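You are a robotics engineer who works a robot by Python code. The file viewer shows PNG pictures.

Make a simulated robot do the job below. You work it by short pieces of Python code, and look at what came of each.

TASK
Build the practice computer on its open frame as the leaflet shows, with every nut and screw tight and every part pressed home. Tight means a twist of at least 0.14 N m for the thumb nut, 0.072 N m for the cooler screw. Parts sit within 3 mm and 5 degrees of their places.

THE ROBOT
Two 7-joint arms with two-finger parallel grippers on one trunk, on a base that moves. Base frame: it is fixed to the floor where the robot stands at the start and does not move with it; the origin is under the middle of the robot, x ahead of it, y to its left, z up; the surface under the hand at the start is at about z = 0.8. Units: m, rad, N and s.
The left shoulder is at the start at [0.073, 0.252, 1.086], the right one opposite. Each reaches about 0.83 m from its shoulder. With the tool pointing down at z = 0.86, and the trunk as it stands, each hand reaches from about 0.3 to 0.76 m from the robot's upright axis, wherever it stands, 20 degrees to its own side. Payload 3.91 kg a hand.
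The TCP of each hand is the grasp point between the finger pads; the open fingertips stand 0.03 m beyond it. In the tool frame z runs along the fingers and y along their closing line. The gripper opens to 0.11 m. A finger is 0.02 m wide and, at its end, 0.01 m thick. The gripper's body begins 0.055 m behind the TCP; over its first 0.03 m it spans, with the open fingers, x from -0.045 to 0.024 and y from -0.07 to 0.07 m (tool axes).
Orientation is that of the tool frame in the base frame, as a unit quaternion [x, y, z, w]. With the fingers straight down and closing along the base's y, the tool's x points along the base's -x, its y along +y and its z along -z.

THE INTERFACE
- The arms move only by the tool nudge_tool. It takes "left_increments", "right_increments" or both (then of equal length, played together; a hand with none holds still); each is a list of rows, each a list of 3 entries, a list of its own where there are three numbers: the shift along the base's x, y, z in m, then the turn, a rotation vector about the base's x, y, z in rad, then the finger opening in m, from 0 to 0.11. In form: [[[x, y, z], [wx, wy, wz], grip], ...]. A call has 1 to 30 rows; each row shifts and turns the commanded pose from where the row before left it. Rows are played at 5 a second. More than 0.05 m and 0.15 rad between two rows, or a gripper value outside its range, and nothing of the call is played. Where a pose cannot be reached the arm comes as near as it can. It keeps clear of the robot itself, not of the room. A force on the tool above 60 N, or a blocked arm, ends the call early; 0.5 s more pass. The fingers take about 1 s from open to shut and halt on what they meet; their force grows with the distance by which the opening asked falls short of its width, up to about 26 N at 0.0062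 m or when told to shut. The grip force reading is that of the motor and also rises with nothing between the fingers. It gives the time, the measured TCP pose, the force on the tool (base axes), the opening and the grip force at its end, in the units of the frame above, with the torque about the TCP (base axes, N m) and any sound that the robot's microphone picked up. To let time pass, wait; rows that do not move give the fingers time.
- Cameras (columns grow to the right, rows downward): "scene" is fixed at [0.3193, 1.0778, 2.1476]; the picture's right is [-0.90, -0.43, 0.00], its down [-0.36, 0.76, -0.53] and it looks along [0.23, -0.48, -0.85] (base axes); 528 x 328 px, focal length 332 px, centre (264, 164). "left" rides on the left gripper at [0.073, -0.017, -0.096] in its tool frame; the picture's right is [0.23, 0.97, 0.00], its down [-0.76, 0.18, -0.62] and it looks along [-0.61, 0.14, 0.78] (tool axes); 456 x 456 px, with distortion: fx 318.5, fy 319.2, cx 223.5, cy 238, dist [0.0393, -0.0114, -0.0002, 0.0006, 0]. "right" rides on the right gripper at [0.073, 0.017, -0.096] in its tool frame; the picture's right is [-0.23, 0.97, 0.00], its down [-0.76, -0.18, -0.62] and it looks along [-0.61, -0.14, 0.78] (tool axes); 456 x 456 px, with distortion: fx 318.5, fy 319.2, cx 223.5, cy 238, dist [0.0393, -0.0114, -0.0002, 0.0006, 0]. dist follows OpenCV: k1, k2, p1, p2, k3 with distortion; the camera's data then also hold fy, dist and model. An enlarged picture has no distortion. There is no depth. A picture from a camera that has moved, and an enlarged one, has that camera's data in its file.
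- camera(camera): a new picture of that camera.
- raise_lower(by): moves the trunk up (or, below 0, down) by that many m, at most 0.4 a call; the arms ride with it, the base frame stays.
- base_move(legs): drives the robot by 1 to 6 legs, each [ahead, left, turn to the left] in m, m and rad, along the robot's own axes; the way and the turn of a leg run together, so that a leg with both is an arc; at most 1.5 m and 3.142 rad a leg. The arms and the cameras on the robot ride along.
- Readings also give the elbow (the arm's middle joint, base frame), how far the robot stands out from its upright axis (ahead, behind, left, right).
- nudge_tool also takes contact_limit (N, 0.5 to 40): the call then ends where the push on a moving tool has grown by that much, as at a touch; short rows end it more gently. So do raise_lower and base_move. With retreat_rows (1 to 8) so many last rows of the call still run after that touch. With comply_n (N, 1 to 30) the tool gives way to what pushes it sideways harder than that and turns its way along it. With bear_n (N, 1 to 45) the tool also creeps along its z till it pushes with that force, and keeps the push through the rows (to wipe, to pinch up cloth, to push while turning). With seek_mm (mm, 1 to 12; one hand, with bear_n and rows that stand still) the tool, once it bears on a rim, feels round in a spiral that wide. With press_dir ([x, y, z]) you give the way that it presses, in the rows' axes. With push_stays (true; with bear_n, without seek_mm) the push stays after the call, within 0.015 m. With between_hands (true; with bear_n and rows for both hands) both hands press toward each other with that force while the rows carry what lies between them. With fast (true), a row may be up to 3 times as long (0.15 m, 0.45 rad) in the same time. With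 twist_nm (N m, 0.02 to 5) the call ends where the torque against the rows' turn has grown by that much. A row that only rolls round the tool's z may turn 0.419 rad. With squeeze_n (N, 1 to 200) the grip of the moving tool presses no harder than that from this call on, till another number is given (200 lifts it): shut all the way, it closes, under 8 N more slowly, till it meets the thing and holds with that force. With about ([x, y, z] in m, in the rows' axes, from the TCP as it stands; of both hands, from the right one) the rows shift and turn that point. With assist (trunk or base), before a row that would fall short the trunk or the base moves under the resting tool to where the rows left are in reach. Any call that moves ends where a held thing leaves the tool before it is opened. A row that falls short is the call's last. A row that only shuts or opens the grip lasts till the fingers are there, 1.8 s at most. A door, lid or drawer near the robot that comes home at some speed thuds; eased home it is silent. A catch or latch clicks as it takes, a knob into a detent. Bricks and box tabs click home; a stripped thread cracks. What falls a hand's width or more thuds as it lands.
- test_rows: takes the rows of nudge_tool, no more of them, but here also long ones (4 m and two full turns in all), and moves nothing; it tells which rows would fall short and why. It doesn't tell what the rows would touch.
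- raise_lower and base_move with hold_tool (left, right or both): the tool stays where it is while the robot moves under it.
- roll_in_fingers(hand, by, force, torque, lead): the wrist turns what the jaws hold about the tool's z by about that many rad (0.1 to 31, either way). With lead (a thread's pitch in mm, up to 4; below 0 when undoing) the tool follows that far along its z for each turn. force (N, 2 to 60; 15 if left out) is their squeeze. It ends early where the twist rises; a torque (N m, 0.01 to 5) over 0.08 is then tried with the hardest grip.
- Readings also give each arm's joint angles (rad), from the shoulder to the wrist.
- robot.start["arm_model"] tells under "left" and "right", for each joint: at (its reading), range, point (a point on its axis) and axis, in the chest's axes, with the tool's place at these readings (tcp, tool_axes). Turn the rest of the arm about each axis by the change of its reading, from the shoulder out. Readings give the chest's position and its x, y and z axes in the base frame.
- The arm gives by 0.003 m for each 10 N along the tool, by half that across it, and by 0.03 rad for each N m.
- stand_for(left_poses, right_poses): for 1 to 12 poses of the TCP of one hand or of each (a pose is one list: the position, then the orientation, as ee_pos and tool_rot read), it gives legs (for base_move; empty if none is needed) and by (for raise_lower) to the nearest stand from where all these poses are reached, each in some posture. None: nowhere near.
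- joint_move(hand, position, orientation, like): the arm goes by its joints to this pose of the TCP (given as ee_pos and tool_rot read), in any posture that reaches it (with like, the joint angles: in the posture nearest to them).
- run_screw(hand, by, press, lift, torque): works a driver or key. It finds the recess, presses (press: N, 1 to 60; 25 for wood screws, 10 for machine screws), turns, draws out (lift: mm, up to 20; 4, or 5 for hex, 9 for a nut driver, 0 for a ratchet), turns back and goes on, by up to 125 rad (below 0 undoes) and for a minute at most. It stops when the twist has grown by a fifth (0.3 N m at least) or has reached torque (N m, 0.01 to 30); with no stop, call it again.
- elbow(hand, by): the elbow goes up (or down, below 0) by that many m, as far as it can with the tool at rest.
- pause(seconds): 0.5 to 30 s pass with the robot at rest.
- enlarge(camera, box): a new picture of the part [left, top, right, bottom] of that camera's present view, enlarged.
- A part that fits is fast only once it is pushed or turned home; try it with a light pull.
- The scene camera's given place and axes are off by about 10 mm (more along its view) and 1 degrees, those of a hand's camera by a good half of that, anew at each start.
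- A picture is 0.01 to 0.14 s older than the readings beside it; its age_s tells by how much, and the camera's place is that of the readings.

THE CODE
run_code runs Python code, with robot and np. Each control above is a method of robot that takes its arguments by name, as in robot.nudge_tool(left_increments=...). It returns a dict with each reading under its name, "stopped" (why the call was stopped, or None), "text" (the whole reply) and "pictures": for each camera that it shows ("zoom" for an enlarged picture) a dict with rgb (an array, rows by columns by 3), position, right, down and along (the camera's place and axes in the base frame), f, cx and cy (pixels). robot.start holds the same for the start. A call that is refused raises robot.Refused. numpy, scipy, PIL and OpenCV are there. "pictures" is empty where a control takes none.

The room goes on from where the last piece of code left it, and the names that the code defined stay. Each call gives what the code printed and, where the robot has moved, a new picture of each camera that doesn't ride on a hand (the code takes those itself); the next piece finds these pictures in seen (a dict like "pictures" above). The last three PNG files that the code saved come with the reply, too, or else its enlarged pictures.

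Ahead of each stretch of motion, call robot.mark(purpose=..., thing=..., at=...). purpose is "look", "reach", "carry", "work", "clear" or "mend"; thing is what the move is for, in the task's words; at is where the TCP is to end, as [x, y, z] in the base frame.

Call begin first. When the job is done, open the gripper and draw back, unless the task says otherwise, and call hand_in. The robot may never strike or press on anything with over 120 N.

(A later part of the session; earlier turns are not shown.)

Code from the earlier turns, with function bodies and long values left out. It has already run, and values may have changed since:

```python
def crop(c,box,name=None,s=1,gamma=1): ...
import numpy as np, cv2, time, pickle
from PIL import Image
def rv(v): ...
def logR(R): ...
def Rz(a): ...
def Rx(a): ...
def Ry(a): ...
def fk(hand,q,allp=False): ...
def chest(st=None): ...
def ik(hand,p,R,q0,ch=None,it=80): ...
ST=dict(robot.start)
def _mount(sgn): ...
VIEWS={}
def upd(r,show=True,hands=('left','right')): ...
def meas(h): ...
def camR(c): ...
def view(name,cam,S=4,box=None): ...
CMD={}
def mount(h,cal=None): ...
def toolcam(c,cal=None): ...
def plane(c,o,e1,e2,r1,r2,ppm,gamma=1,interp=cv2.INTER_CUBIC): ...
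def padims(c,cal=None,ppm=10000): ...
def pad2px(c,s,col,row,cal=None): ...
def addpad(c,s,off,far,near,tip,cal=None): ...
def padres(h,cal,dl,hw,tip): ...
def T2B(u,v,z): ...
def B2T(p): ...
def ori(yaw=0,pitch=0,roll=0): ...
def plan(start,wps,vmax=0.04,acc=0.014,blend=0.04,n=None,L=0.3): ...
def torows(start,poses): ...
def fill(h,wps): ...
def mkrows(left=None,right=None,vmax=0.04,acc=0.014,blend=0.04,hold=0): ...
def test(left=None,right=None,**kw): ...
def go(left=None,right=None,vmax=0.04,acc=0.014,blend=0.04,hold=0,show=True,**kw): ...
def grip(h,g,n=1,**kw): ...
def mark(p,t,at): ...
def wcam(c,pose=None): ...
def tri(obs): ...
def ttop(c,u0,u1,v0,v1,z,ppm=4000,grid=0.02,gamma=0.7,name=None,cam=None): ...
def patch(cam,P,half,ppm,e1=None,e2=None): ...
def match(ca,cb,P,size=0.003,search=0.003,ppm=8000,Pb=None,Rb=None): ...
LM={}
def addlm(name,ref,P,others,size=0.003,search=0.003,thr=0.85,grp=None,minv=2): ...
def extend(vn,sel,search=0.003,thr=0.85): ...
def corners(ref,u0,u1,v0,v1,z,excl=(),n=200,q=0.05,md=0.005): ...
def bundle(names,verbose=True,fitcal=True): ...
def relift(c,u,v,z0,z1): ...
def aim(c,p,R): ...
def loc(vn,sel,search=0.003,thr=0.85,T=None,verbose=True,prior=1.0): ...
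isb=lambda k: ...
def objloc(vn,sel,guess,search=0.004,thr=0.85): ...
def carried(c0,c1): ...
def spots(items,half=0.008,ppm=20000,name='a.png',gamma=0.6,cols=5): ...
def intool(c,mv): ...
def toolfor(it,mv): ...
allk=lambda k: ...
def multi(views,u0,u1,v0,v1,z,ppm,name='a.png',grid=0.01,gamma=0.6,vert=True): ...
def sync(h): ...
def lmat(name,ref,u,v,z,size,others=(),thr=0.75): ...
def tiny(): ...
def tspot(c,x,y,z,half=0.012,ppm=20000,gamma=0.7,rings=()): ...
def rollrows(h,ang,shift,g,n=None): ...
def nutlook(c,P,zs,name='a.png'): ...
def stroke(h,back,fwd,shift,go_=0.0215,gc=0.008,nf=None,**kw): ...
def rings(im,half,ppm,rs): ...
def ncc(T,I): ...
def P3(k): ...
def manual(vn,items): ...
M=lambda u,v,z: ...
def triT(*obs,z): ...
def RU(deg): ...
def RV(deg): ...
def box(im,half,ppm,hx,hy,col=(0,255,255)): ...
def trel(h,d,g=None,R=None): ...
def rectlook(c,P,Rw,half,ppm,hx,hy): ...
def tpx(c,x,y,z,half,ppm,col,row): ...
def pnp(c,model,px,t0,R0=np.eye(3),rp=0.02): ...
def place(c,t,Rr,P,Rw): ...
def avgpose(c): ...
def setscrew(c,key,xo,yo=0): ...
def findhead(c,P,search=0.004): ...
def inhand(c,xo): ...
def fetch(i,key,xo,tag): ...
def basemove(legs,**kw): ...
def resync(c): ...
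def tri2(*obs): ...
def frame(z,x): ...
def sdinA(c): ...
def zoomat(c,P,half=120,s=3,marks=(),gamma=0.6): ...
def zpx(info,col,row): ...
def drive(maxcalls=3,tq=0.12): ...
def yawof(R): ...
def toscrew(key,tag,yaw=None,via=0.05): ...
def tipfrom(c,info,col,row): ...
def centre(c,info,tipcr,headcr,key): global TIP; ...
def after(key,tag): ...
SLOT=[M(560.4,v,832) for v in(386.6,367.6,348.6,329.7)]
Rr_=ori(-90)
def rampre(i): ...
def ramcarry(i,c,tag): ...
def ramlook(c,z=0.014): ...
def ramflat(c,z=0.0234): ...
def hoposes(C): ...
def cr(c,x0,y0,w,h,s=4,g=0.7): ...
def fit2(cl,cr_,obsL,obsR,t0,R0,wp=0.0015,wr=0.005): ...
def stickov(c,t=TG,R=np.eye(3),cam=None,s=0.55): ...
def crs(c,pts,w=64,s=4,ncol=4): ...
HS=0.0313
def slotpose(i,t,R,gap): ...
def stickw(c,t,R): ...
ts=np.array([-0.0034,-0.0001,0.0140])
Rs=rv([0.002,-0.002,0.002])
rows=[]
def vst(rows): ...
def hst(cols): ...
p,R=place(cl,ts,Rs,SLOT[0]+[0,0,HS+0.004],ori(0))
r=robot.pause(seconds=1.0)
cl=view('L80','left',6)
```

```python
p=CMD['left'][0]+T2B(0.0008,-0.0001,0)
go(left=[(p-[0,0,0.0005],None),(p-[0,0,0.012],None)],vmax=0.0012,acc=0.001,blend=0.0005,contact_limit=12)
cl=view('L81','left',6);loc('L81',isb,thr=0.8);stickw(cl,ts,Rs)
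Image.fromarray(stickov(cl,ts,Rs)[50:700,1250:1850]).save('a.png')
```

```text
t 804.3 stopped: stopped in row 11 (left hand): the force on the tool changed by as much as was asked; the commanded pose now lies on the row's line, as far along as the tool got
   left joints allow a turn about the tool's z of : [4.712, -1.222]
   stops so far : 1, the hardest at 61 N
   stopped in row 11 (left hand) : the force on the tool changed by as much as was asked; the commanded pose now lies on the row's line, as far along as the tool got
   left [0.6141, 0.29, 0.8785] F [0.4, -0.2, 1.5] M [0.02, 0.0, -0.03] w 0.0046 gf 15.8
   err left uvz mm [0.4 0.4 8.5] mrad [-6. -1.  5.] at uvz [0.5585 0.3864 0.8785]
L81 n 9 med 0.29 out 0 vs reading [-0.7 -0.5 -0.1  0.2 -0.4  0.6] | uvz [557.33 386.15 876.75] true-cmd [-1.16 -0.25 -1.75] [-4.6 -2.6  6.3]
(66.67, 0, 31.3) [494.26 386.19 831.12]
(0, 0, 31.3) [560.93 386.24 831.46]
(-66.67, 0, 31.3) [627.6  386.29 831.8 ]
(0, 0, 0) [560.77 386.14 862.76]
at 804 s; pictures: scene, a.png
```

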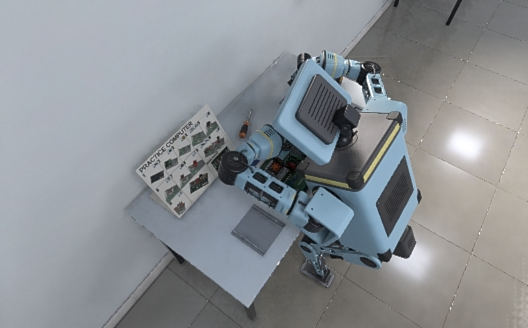

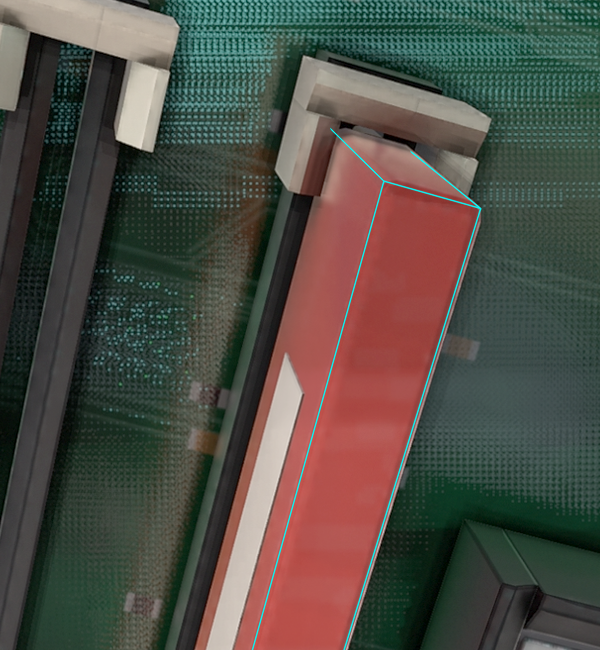

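```python
p=CMD['left'][0]
go(left=[(p-[0,0,0.014],None)],vmax=0.0015,acc=0.001,contact_limit=28,squeeze_n=200)
cl=view('L82','left',6);loc('L82',isb,thr=0.8);stickw(cl,ts,Rs)
Image.fromarray(stickov(cl,ts,Rs)[50:700,1250:1850]).save('a.png')
```

```text
t 806.8 stopped: None
   left joints allow a turn about the tool's z of : [4.712, -1.222]
   heard : snap
   stops so far : 1, the hardest at 61 N
   left [0.612, 0.2899, 0.8732] F [4.1, 2.3, 21.7] M [0.12, 0.1, -0.05] w 0.0045 gf 25.6
   err left uvz mm [-2.1 -0.4  8.7] mrad [-6.  1.  5.] at uvz [0.5564 0.386  0.8732]
L82 n 10 med 0.38 out 0 vs reading [ 0.3  0.1 -0.2  0.4 -0.7  0.1] | uvz [557.4  386.11 872.  ] true-cmd [-1.09 -0.29  7.5 ] [-5.  -0.7  5.6]
(66.67, 0, 31.3) [494.24 386.17 826.5 ]
(0, 0, 31.3) [560.91 386.18 826.71]
(-66.67, 0, 31.3) [627.58 386.19 826.92]
(0, 0, 0) [560.81 386.09 858.01]
at 807 s; pictures: scene, a.png
```

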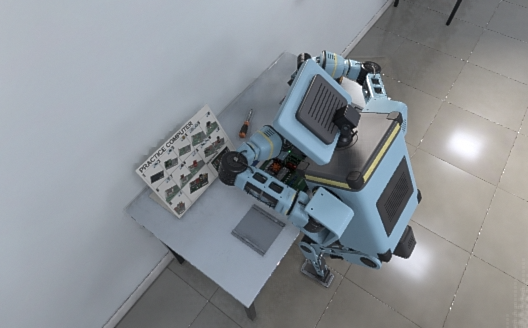

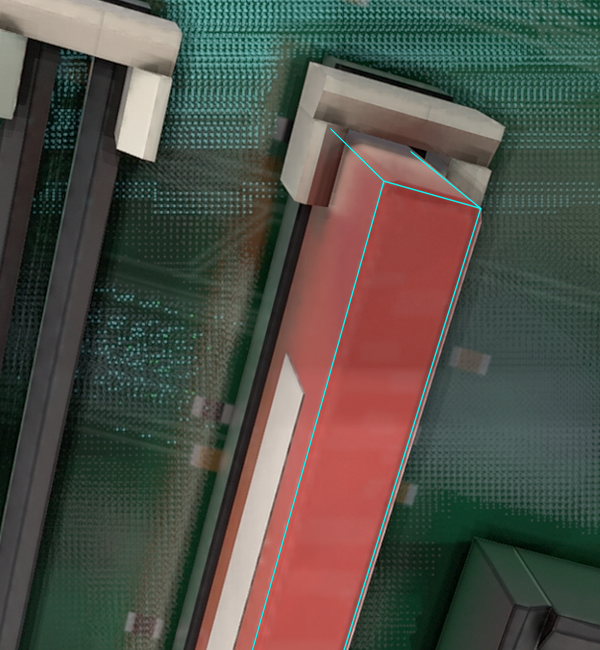

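```python
p=CMD['left'][0]
go(left=[(p+[0,0,0.0112],None)],vmax=0.004,acc=0.002,hold=2)
cl=view('L83','left',4);loc('L83',isb,thr=0.8);stickw(cl,ts,Rs)
c=view('R77','right',6)
print([k for k in LM if not isb(k)])
n=loc('R77',lambda k:not isb(k),thr=0.8)
ramlook(c,0.044)
Image.fromarray(c['rgb'][::2,::2]).save('b.png')
```

```text
t 808.3 stopped: None
   left_mean force : [2.67, 0.62, -0.21]
   right_mean force : [-0.43, 0.15, 0.0]
   left joints allow a turn about the tool's z of : [4.712, -1.222]
   stops so far : 1, the hardest at 61 N
   left [0.612, 0.2899, 0.8732] F [2.0, 0.4, 0.5] M [-0.01, -0.1, -0.03] w 0.0045 gf 26.1
   err left uvz mm [-2.1 -0.4 -2.5] mrad [-4. -1.  5.] at uvz [0.5564 0.386  0.8732]
L83 n 9 med 0.19 out 0 vs reading [ 0.8  0.2  0.3  0.2 -0.1 -0. ] | uvz [557.34 386.14 872.04] true-cmd [-1.15 -0.26 -3.66] [-3.4 -2.   5.3]
(66.67, 0, 31.3) [494.25 386.3  826.45]
(0, 0, 31.3) [560.92 386.28 826.75]
(-66.67, 0, 31.3) [627.59 386.27 827.05]
(0, 0, 0) [560.78 386.14 858.05]
['p0', 'p1', 'p2', 'p3', 'p4', 'p5', 'p6', 'p7', 'p8', 'p9', 'p10', 'p11', 'p12', 'p13', 'p14', 'p15', 'p16', 'p17', 'p18', 'p19', 'p20', 'h0', 'h1', 'h2', 'h3', 'pBL', 'pFL', 'pBR', 'nut1', 'nut2', 'post0', 'post1', 'scr0', 'scr1', 'scr2', 'scr3', 'cell']
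no landmarks
at 808 s; pictures: scene, a.png, b.png
```

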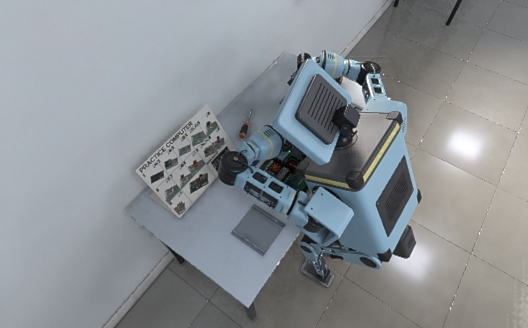

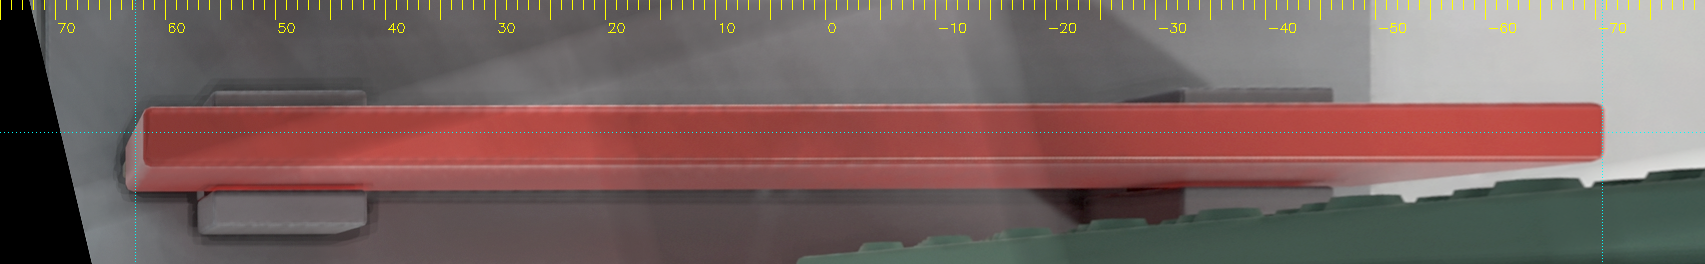

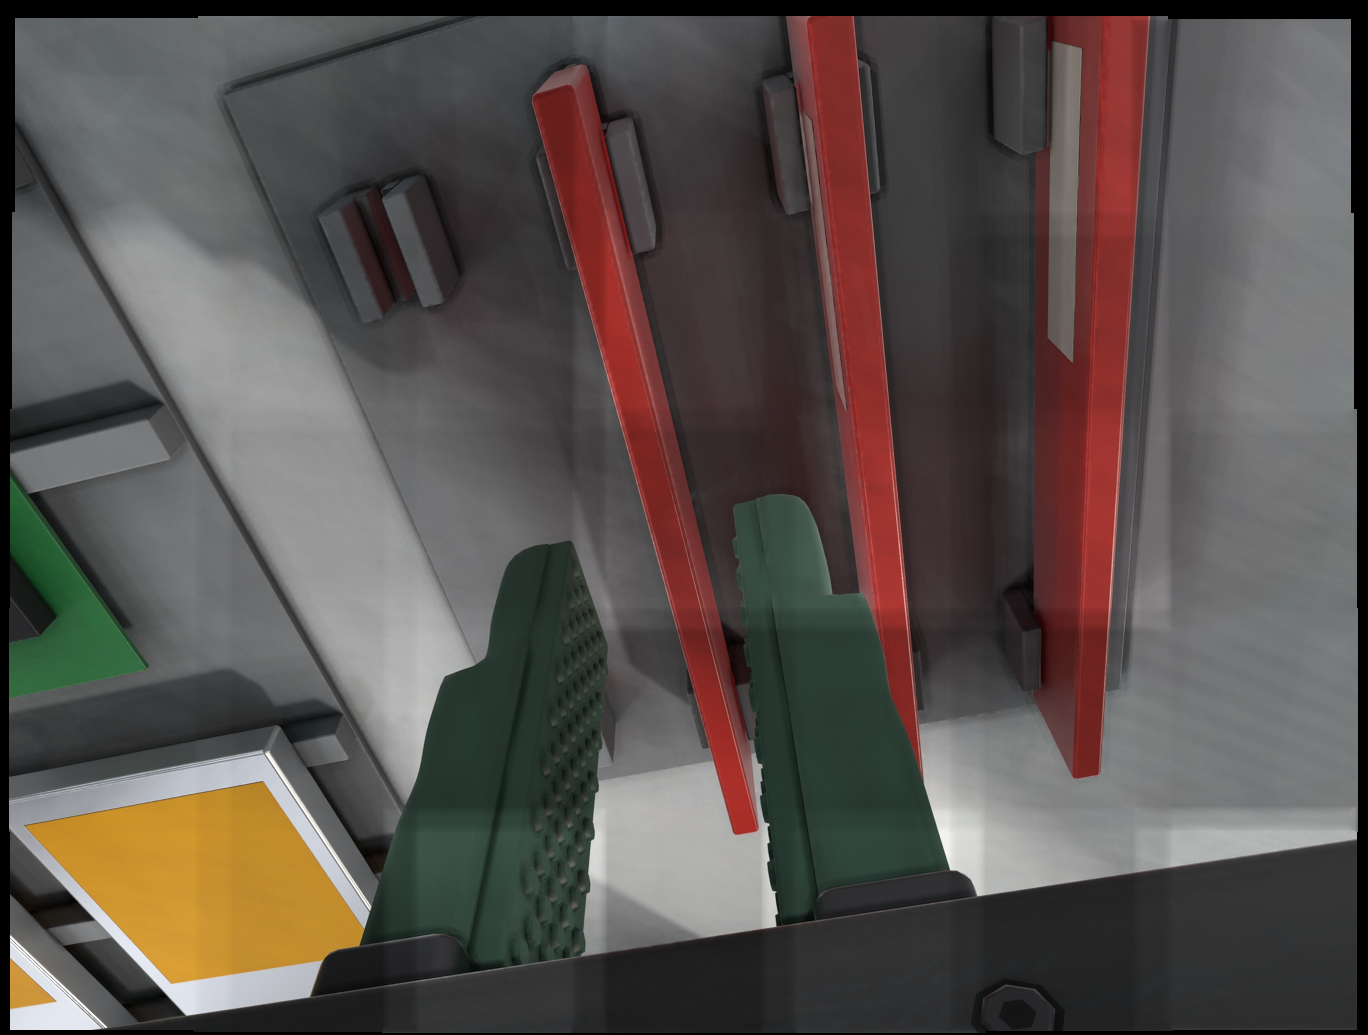

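```python
go(left=[(CMD['left'][0]+[0,0,0.002],None)],vmax=0.002,hold=2,show=False)
print('pull',ST['left_mean force'],ST['left_ee_pos'])
mark('clear','memory stick',M(560,620,980))
go(left=[(CMD['left'][0]-[0,0,0.002],None,0.014)],vmax=0.002,hold=1,show=False)
p=CMD['left'][0]
TGr=np.array([-0.004,0,0.013])
pr=CMD['right'][0]+Rr_@(np.array([-0.0047,0,0.0447])-TGr)
mark('reach','memory stick',pr)
go(left=[(p+[0,0,0.06],None,0.014),(M(560,480,975),None,0.03),(M(560,640,980),ori(0),0.04)],right=[(pr,None,0.014)],vmax=0.035,acc=0.01)
c=view('R78','right',6);ramlook(c,0.013)
```

```text
pull [3.58, -2.1, -4.76] [0.6121, 0.29, 0.8732]
t 813.8 stopped: None
   left joints allow a turn about the tool's z of : [4.189, -1.745]
   right joints allow a turn about the tool's z of : [4.014, -1.92]
   stops so far : 1, the hardest at 61 N
   left [0.6542, 0.5413, 0.9798] F [-0.3, 0.0, 0.0] M [0.0, 0.04, 0.0] w 0.0389 gf 0.0
   right [0.7062, -0.1263, 0.85] F [0.4, -0.7, -0.8] M [-0.02, 0.01, -0.01] w 0.0139 gf 0.0
   err left uvz mm [-3.   0.9 -0.2] mrad [-4.  2.  4.] at uvz [0.557  0.6409 0.9798]
   err right uvz mm [-0.3  1.1  1.1] mrad [ 0. -3.  3.] at uvz [ 0.7173 -0.0093  0.85  ]
at 814 s; pictures: scene, a.png
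```

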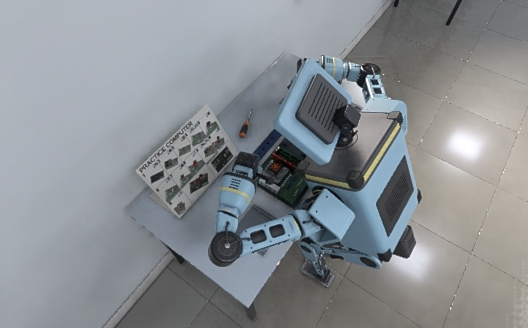

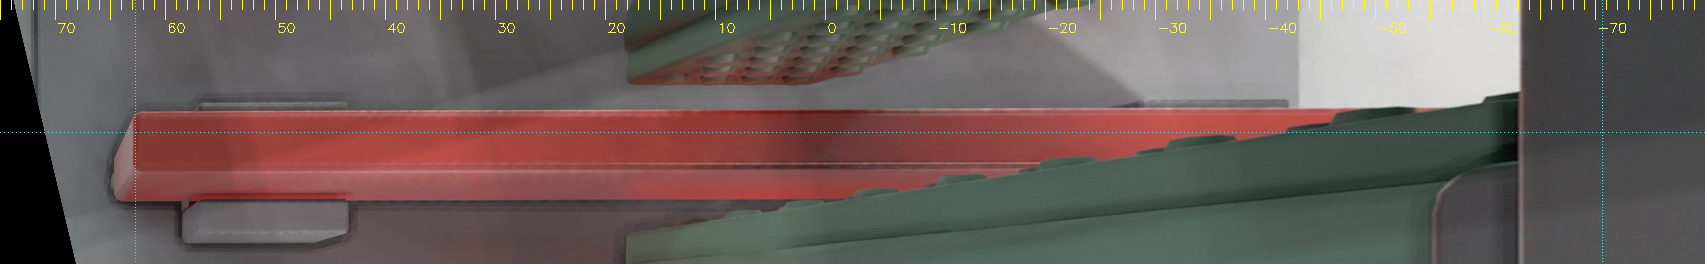

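```python
def ramcarry2(i,tag,dy=0):
    if abs(dy)>0.9: go(right=[trel('right',(0,dy,0),0.009)],show=False)
    r=grip('right',0.0,squeeze_n=15,show=False)
    print('w',ST['right_width'],ST['right_finger_force'])
    p=CMD['right'][0]
    tp,Rt=slotpose(i,TGr,np.eye(3),0.0125)
    mark('carry','memory stick',tp-[0,0,0.018])
    go(right=[(p+[0,0,0.055],None),(tp+T2B(0.012,-0.075,0.014),Rt),(tp+[0,0,0.008],Rt),(tp,Rt)],vmax=0.026,acc=0.006,blend=0.025)
    if LAST.get('stopped'): return
    c=view(tag,'right',6);loc(tag,isb,thr=0.8)
    ramlook(c,0.013);stickw(c,TGr,np.eye(3))
    Image.fromarray(stickov(c,TGr,np.eye(3))[50:1100,900:1500]).save('b.png');return c
c=ramcarry2(1,'R79')
```

```text
t 814.9 stopped: None
   left_mean force : [-0.11, 0.16, -0.1]
   right_mean force : [0.43, -0.15, 0.09]
   right joints allow a turn about the tool's z of : [4.014, -1.92]
   stops so far : 1, the hardest at 61 N
   right [0.7063, -0.1265, 0.8498] F [0.7, -0.7, -0.4] M [-0.01, -0.01, -0.02] w 0.0045 gf 25.9
w 0.0045 25.9
t 820.8 stopped: None
   right joints allow a turn about the tool's z of : [4.363, -1.571]
   stops so far : 1, the hardest at 61 N
   right [0.6087, 0.2733, 0.8887] F [0.0, -0.2, 0.0] M [-0.03, -0.04, 0.04] w 0.0044 gf 16.5
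   err right uvz mm [-0.4  1.4 -0.1] mrad [0. 0. 2.] at uvz [0.5559 0.369  0.8887]
R79 n 11 med 0.25 out 0 vs reading [ 0.3  1.4  0.1  0.8 -0.1  1.7] | uvz [556.2  370.11 887.24] true-cmd [-0.1   2.51 -1.56] [0.3 0.3 2.7]
(66.67, 0, 31.3) [493.52 369.96 842.95]
(0, 0, 31.3) [560.19 370.14 842.94]
(-66.67, 0, 31.3) [626.86 370.32 842.92]
(0, 0, 0) [560.2  370.13 874.24]
at 821 s; pictures: scene, a.png, b.png
```

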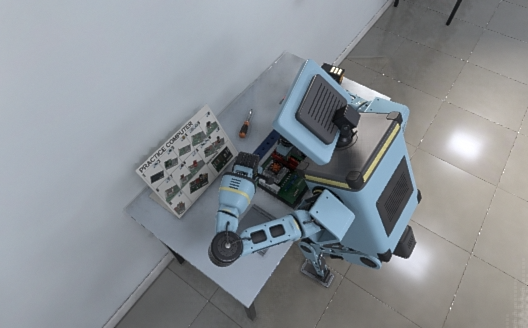

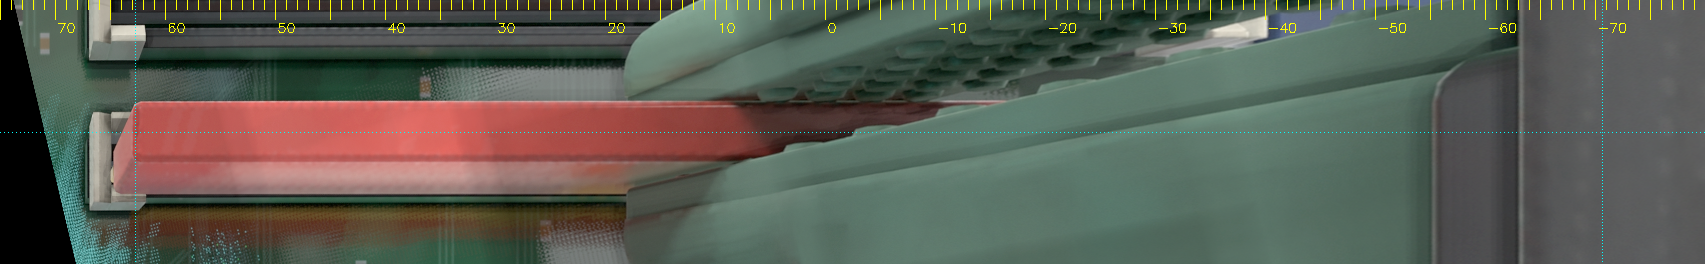

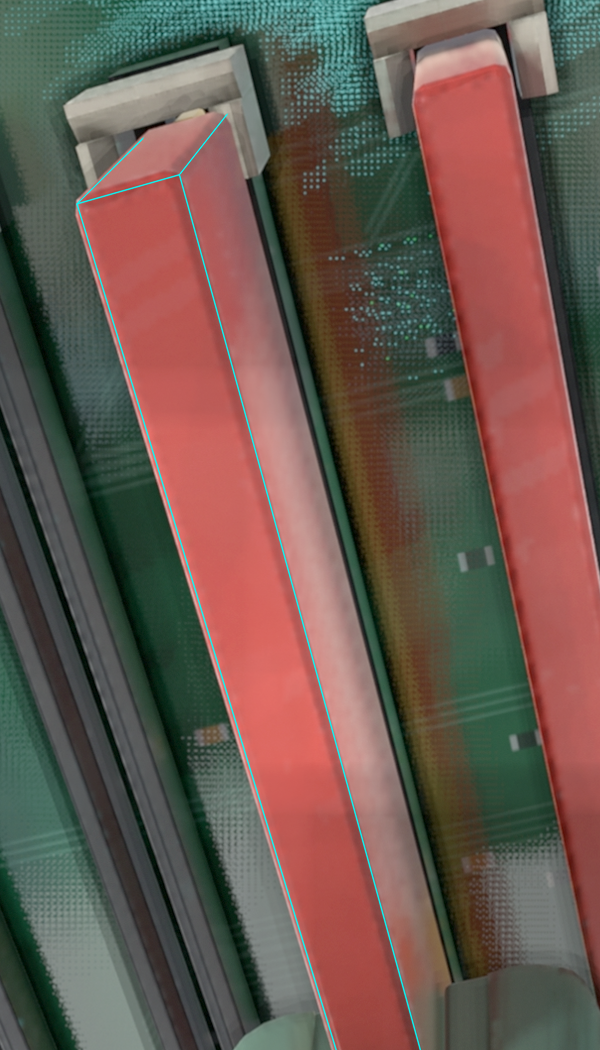

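```python
for i in range(4): SLOT[i]=M(560.6,386.4-19*i,832)
t1=np.array([-0.0039,-0.0001,0.013]);I3=np.eye(3)
p,R=place(c,t1,I3,SLOT[1]+[0,0,HS+0.0075],ori(0))
go(right=[(p,R)],vmax=0.003,acc=0.002,show=False,contact_limit=6);print(LAST['stopped'])
c=view('R80','right',6);loc('R80',isb,thr=0.8);stickw(c,t1,I3)
Image.fromarray(stickov(c,t1,I3)[50:500,900:1500]).save('b.png')
```

```text
None
R80 n 11 med 0.24 out 0 vs reading [ 0.3  0.6  0.6  0.6 -0.6  1.4] | uvz [556.65 366.37 884.31] true-cmd [-0.15  1.38 -1.05] [0.8 1.4 4.7]
(66.67, 0, 31.3) [493.82 366.16 840.08]
(0, 0, 31.3) [560.49 366.29 840.01]
(-66.67, 0, 31.3) [627.16 366.43 839.93]
(0, 0, 0) [560.53 366.28 871.31]
at 822 s; pictures: scene, b.png
```

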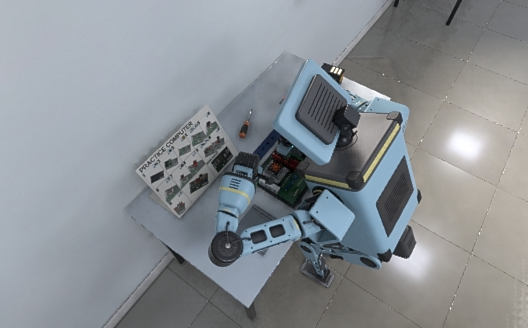

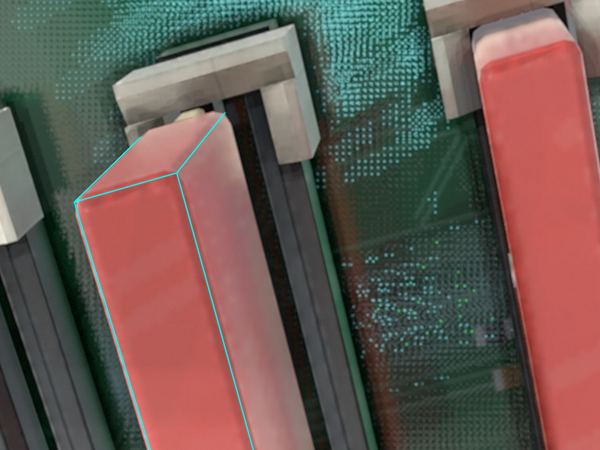

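```python
def ramdown(i,c,t,tag,gain=1.0):
    p,R=place(c,t,I3,SLOT[i]+[0,0,HS+0.0065],ori(0))
    mark('work','memory stick',p-[0,0,0.012])
    go(right=[(p,R),(p-[0,0,0.014],R)],vmax=0.0014,acc=0.001,blend=0.0005,contact_limit=12)
    c=view(tag,'right',6);loc(tag,isb,thr=0.8);stickw(c,t,I3)
    Image.fromarray(stickov(c,t,I3)[50:500,900:1500]).save('b.png');return c
c=ramdown(1,c,t1,'R81')
```

```text
t 825.0 stopped: stopped in row 13 (right hand): the force on the tool changed by as much as was asked; the commanded pose now lies on the row's line, as far along as the tool got
   right joints allow a turn about the tool's z of : [4.363, -1.571]
   stops so far : 1, the hardest at 61 N
   stopped in row 13 (right hand) : the force on the tool changed by as much as was asked; the commanded pose now lies on the row's line, as far along as the tool got
   right [0.6086, 0.2727, 0.8759] F [-1.2, -0.1, 0.1] M [-0.01, -0.06, 0.0] w 0.0044 gf 15.8
   err right uvz mm [-1.   2.3  6. ] mrad [ 3. -6.  5.] at uvz [0.5559 0.3684 0.8759]
R81 n 10 med 0.24 out 0 vs reading [ 0.6  0.2  0.3  0.4 -0.3  1.4] | uvz [556.64 367.78 874.97] true-cmd [ 0.75 -0.66 -0.93] [ 2.5 -8.   5.7]
(66.67, 0, 31.3) [494.29 367.7  830.08]
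(0, 0, 31.3) [560.96 367.76 830.71]
(-66.67, 0, 31.3) [627.62 367.83 831.34]
(0, 0, 0) [560.66 367.71 862.01]
at 825 s; pictures: scene, b.png
```

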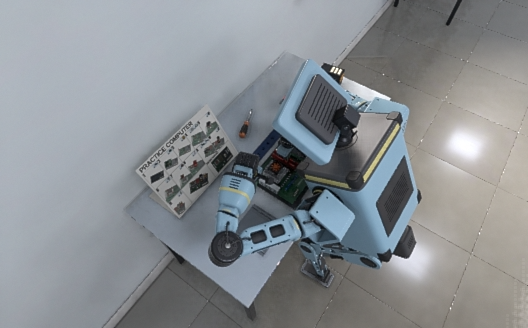

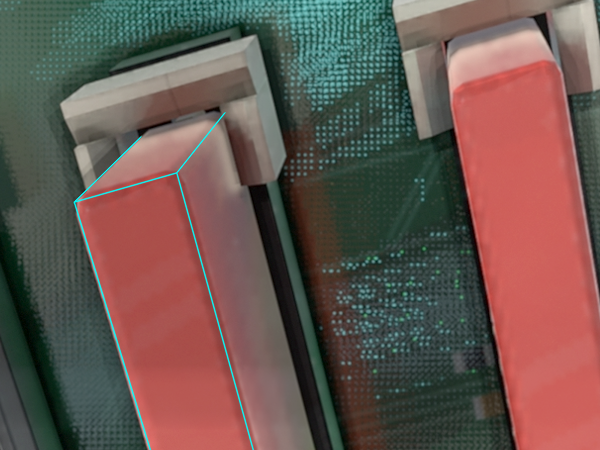

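```python
def rampress(t,tag):
    p=CMD['right'][0]
    ST.pop('heard',None)
    go(right=[(p-[0,0,0.013],None)],vmax=0.0015,acc=0.001,contact_limit=28,squeeze_n=200)
    if 'snap' not in LAST['text']: print('NO SNAP');return None
    z=ST['right_ee_pos'][2];p=CMD['right'][0].copy();p[2]=z+0.003
    go(right=[(p,None)],vmax=0.004,acc=0.002,hold=2,show=False)
    print('pull',ST['right_mean force'],ST['right_ee_pos'][2]-z)
    c=view(tag,'right',4);loc(tag,isb,thr=0.8);stickw(c,t,I3)
    Image.fromarray(stickov(c,t,I3)[30:400,600:1000]).save('b.png');return c
c=rampress(t1,'R82')
```

```text
t 827.1 stopped: None
   right joints allow a turn about the tool's z of : [4.363, -1.571]
   heard : snap
   stops so far : 1, the hardest at 61 N
   right [0.6079, 0.2716, 0.8712] F [2.6, -1.0, 16.3] M [-0.03, 0.08, 0.0] w 0.0046 gf 26.2
   err right uvz mm [-0.5 -1.2  8.3] mrad [ 1. -3.  5.] at uvz [0.5554 0.3672 0.8712]
pull [3.39, 2.43, -10.68] -9.999999999998899e-05
R82 n 10 med 0.2 out 0 vs reading [ 0.7  0.6  0.1 -0.2  0.1  0.6] | uvz [556.89 367.66 870.2 ] true-cmd [ 1.   -0.78 -4.  ] [ 2.4 -2.3  5.1]
(66.67, 0, 31.3) [494.29 367.6  825.66]
(0, 0, 31.3) [560.96 367.63 825.91]
(-66.67, 0, 31.3) [627.63 367.66 826.16]
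(0, 0, 0) [560.84 367.58 857.21]
at 829 s; pictures: scene, b.png
```

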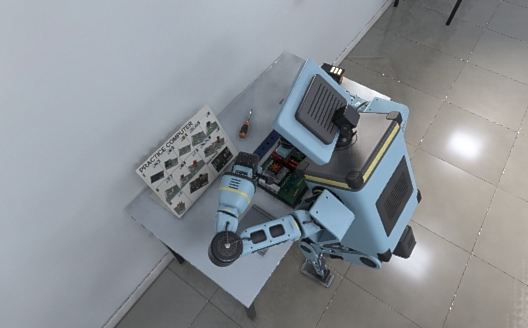

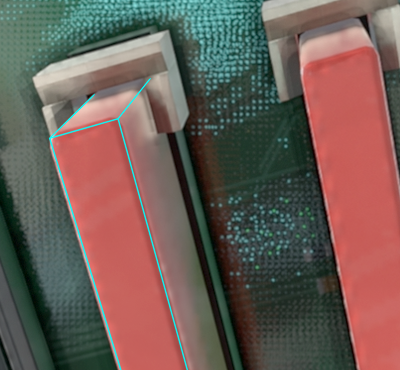

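```python
PR1=pr.copy()
def ramnext(i,tag):
    p=CMD['right'][0].copy();p[2]=ST['right_ee_pos'][2]
    mark('clear','memory stick',p+[0,0,0.04])
    go(right=[(p,None,0.009)],vmax=0.003,hold=1,show=False)
    q=PR1+T2B(0.034*(i-1)+0.0005,0,0)
    mark('reach','memory stick',q)
    go(right=[(p+[0,0,0.03],None,0.009),(p+T2B(0.01,-0.04,0.05),None,0.012),(q+T2B(0,0.02,0.05),Rr_,0.018),(q+[0,0,0.025],Rr_,0.018),(q,Rr_,0.014)],vmax=0.04,acc=0.009,blend=0.015)
    c=view(tag,'right',6);ramlook(c,0.013);return c
c=ramnext(2,'R83')
```

```text
t 833.9 stopped: None
   right joints allow a turn about the tool's z of : [4.014, -1.92]
   stops so far : 1, the hardest at 61 N
   right [0.7389, -0.1338, 0.8495] F [0.1, 0.2, 0.5] M [-0.01, 0.0, 0.02] w 0.0148 gf 0.1
   err right uvz mm [-1.3 -0.9  0.6] mrad [-3.  3.  6.] at uvz [ 0.7508 -0.0113  0.8495]
at 834 s; pictures: scene, a.png
```

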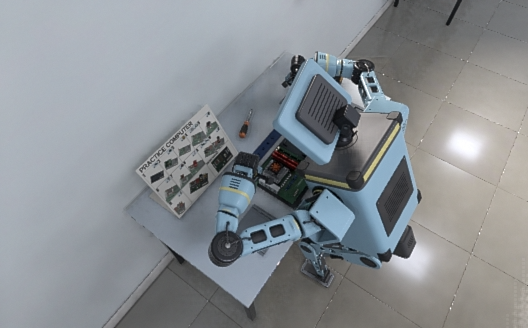

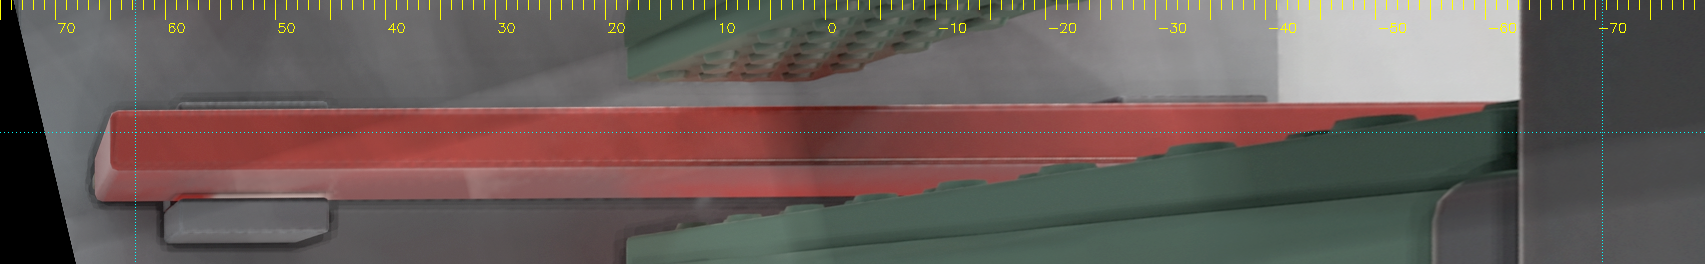

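```python
for i in range(4): SLOT[i]=M(560.95,386.65-19*i,832)
def ramcarry3(i,t,tag,off=(0,-0.0018,0)):
    r=grip('right',0.0,squeeze_n=15,show=False)
    p=CMD['right'][0]
    tp,Rt=slotpose(i,t,I3,0.0105);tp=tp+T2B(*off)
    mark('carry','memory stick',tp-[0,0,0.016])
    go(right=[(p+[0,0,0.055],None),(tp+T2B(0.012,-0.075,0.016),Rt),(tp+[0,0,0.010],Rt),(tp,Rt)],vmax=0.026,acc=0.006,blend=0.025)
    if LAST.get('stopped'): return
    c=view(tag,'right',6);loc(tag,isb,thr=0.8)
    ramlook(c,t[2]);stickw(c,t,I3)
    Image.fromarray(stickov(c,t,I3)[50:1100,900:1500]).save('b.png');return c
t2=np.array([-0.0017,-0.0001,0.013])
c=ramcarry3(2,t2,'R84')
```

```text
t 835.0 stopped: None
   left_mean force : [0.12, -0.08, 0.04]
   right_mean force : [0.05, -0.19, 0.11]
   right joints allow a turn about the tool's z of : [4.014, -1.92]
   stops so far : 1, the hardest at 61 N
   right [0.7386, -0.1341, 0.8495] F [0.7, -0.6, -0.4] M [-0.02, -0.01, -0.01] w 0.0047 gf 15.7
t 840.9 stopped: None
   right joints allow a turn about the tool's z of : [4.363, -1.571]
   stops so far : 1, the hardest at 61 N
   right [0.6104, 0.2485, 0.8916] F [-1.8, -4.9, 10.7] M [-0.27, 0.06, -0.24] w 0.0049 gf 14.6
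   err right uvz mm [ 2.4 -2.1  4.8] mrad [ -6.  -4. -10.] at uvz [0.5616 0.3449 0.8916]
no landmarks
(66.67, 0, 31.3) [495.65 344.76 845.53]
(0, 0, 31.3) [562.31 344.1  845.87]
(-66.67, 0, 31.3) [628.98 343.45 846.21]
(0, 0, 0) [562.16 344.29 877.17]
at 841 s; pictures: scene, a.png, b.png
```

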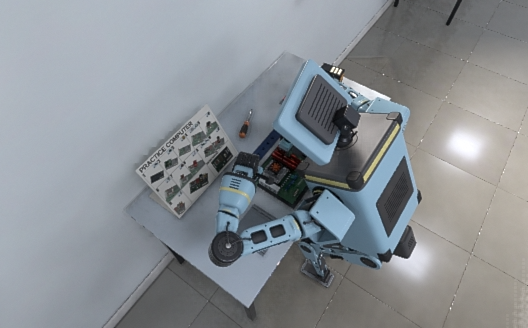

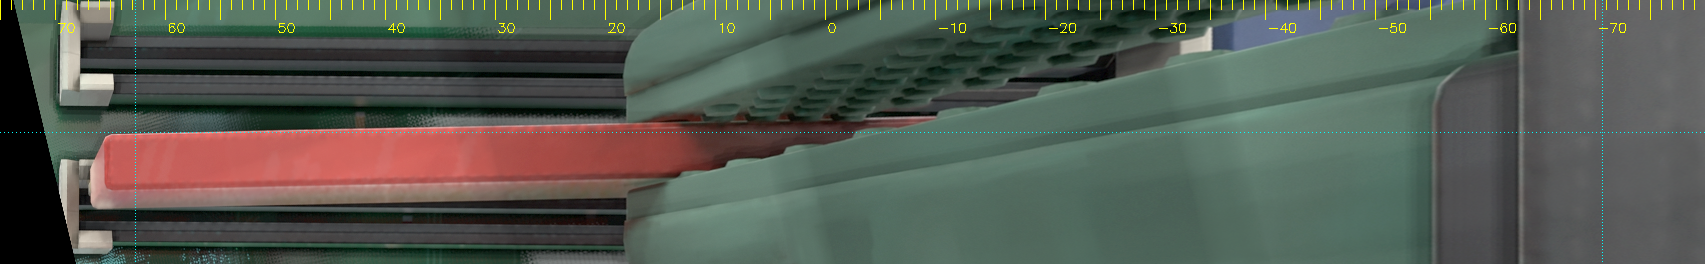

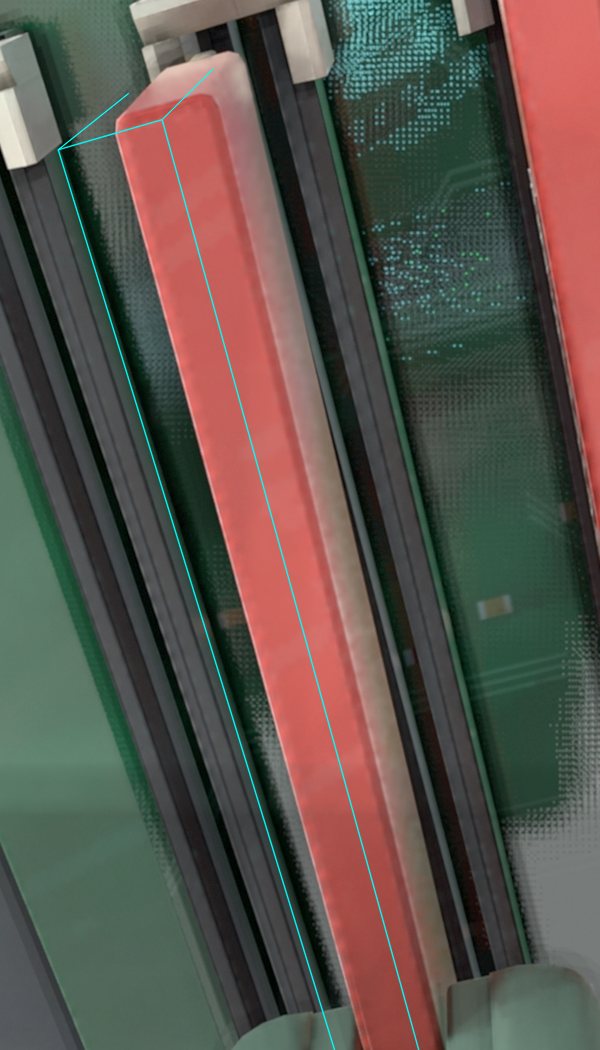

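```python
loc('R84',isb,thr=0.7,search=0.006)
print(LAST['text'][:200])
Image.fromarray(c['rgb'][::2,::2]).save('a.png')
Image.fromarray(cr(c,990,60,200,180,5,0.7)).save('b.png')
```

```text
no landmarks
t: 840.9
left_ee_pos: [0.653, 0.5402, 0.9809]
left_tool_rot: [0.08, 0.997, -0.003, -0.002]
left_wrist_force: [-0.4, -0.2, 0.5]
left_moment: [-0.01, 0.01, 0.0]
left_width: 0.0389
left_finger_force: 0.1
at 841 s; pictures: a.png, b.png
```

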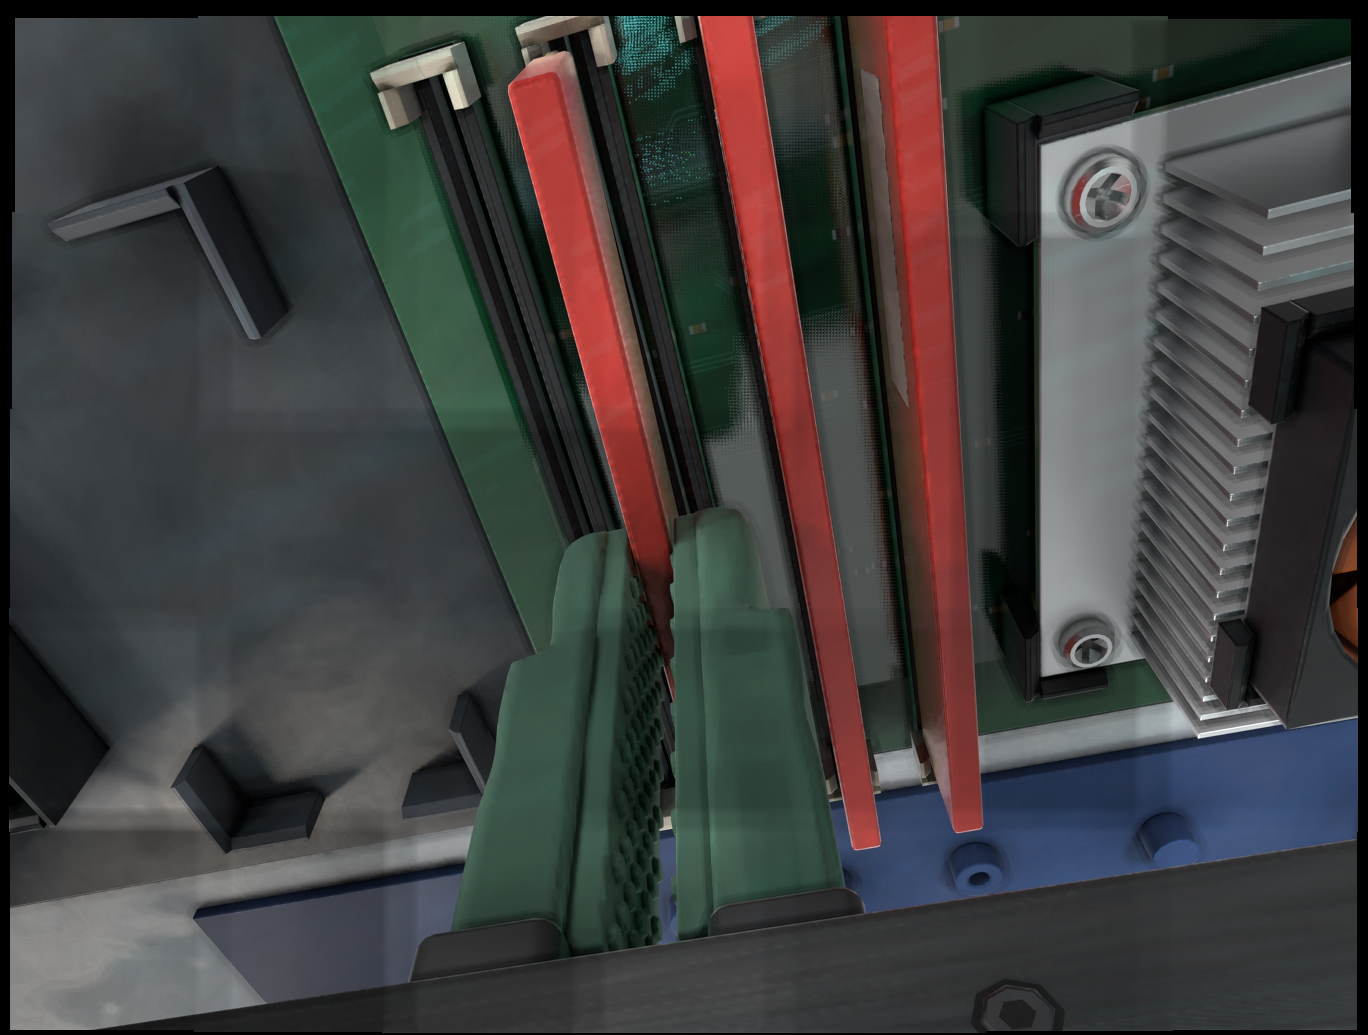

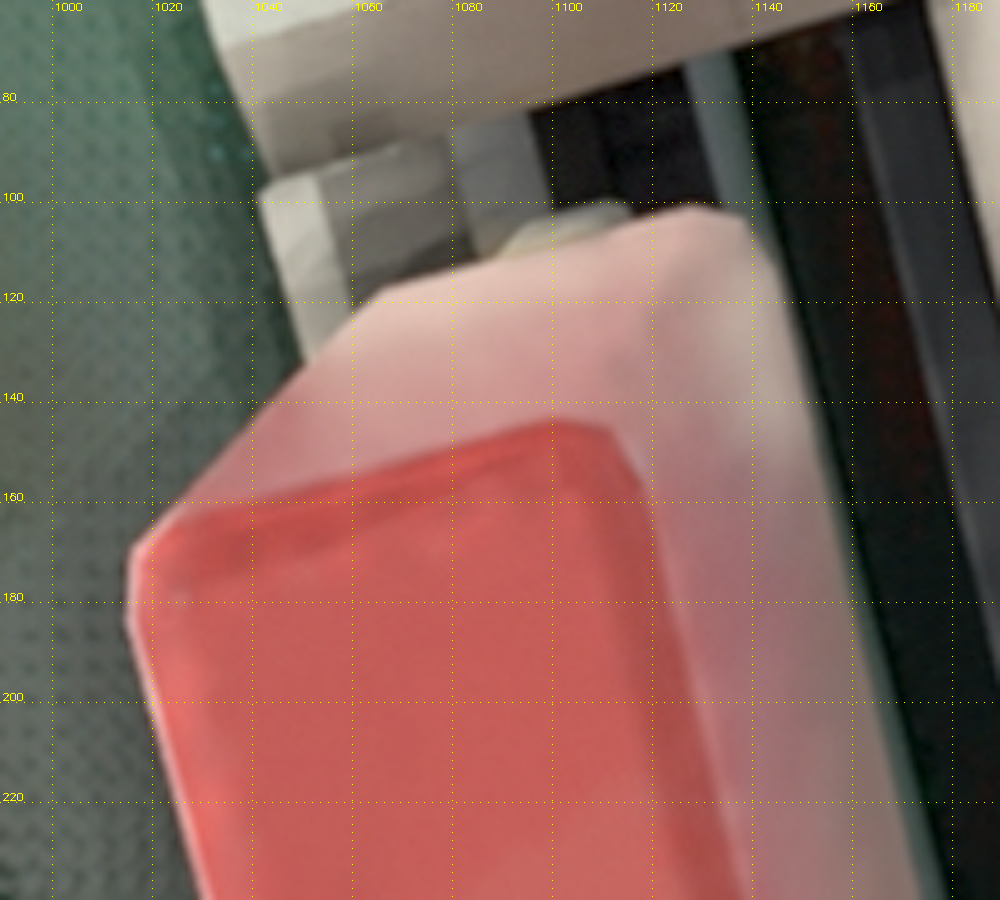

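```python
p=CMD['right'][0]
mark('mend','memory stick',p+[0,0,0.011])
go(right=[(p+[0,0,0.011],None)],vmax=0.003,acc=0.002)
c=view('R85','right',6)
# new landmarks near the memory slots, from a located view
ref=VIEWS['R80']
print({k:(B2T(l['P'] if l.get('mv') is None else l['mv'][1]@l['P']+l['mv'][0])*1e3).round(0).tolist() for k,l in LM.items() if k in ref['obs']}, LM[list(ref['obs'])[0]])
ramlook(c,0.018)
Image.fromarray(np.hstack([ttop(ref,0.48,0.64,0.30,0.44,0.8251,4000,0.01),ttop(c,0.48,0.64,0.30,0.44,0.8251,4000,0.01)])).save('b.png')
```

```text
t 842.4 stopped: None
   right joints allow a turn about the tool's z of : [4.363, -1.571]
   stops so far : 1, the hardest at 61 N
   right [0.6094, 0.2494, 0.8976] F [0.5, -0.3, -0.9] M [-0.03, -0.02, -0.01] w 0.0048 gf 13.6
   err right uvz mm [ 1.2 -1.4 -0.2] mrad [ 2. -2. -0.] at uvz [0.5605 0.3456 0.8976]
{'b8': [519.0, 458.0, 825.0], 'b13': [562.0, 396.0, 825.0], 'b24': [567.0, 401.0, 825.0], 'b27': [516.0, 463.0, 825.0], 'b34': [487.0, 331.0, 825.0], 'b40': [518.0, 427.0, 825.0], 'b50': [505.0, 398.0, 825.0], 'b54': [515.0, 444.0, 825.0], 'b60': [514.0, 396.0, 825.0], 'b67': [512.0, 437.0, 825.0], 'b81': [601.0, 397.0, 825.0]} {'P': array([0.5848, 0.6559, 0.8127]), 'obs': {'L2': array([1616.3516,  943.0783]), 'L3': array([1445.7707,  848.874 ])}, 'ref': 'L2', 'size': 0.0022, 'grp': 'board', 'mv': (array([ 0.0023, -0.2887,  0.0124]), array([[1., 0., 0.],
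       [0., 1., 0.],
       [0., 0., 1.]]))}
at 842 s; pictures: scene, a.png, b.png
```

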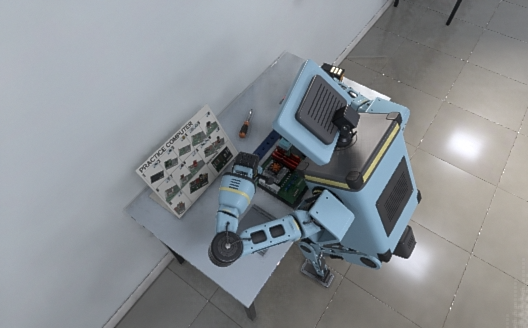

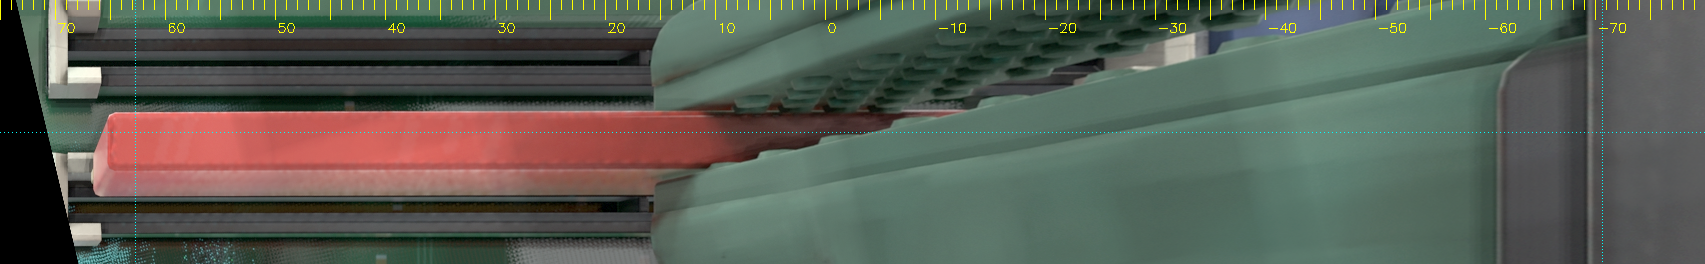

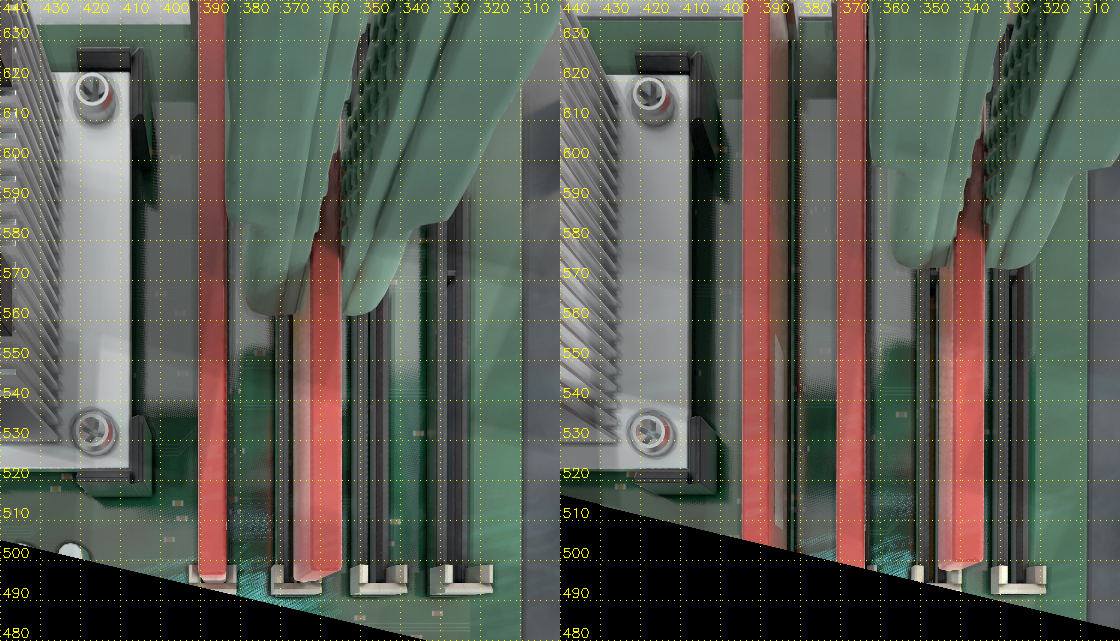

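```python
def ramtiles(c):
    return vst([hst([ttop(c,0.484,0.506,0.32,0.36,0.842,14000,0.005),ttop(c,0.615,0.637,0.36,0.395,0.8576,14000,0.005)]),hst([ttop(c,0.515,0.537,0.40,0.43,0.842,14000,0.005),ttop(c,0.592,0.614,0.40,0.43,0.842,14000,0.005)])])
Image.fromarray(vst([ramtiles(VIEWS['R80']),ramtiles(c)])).save('a.png')
```

```text
(vn, items)
at 842 s; pictures: a.png
```

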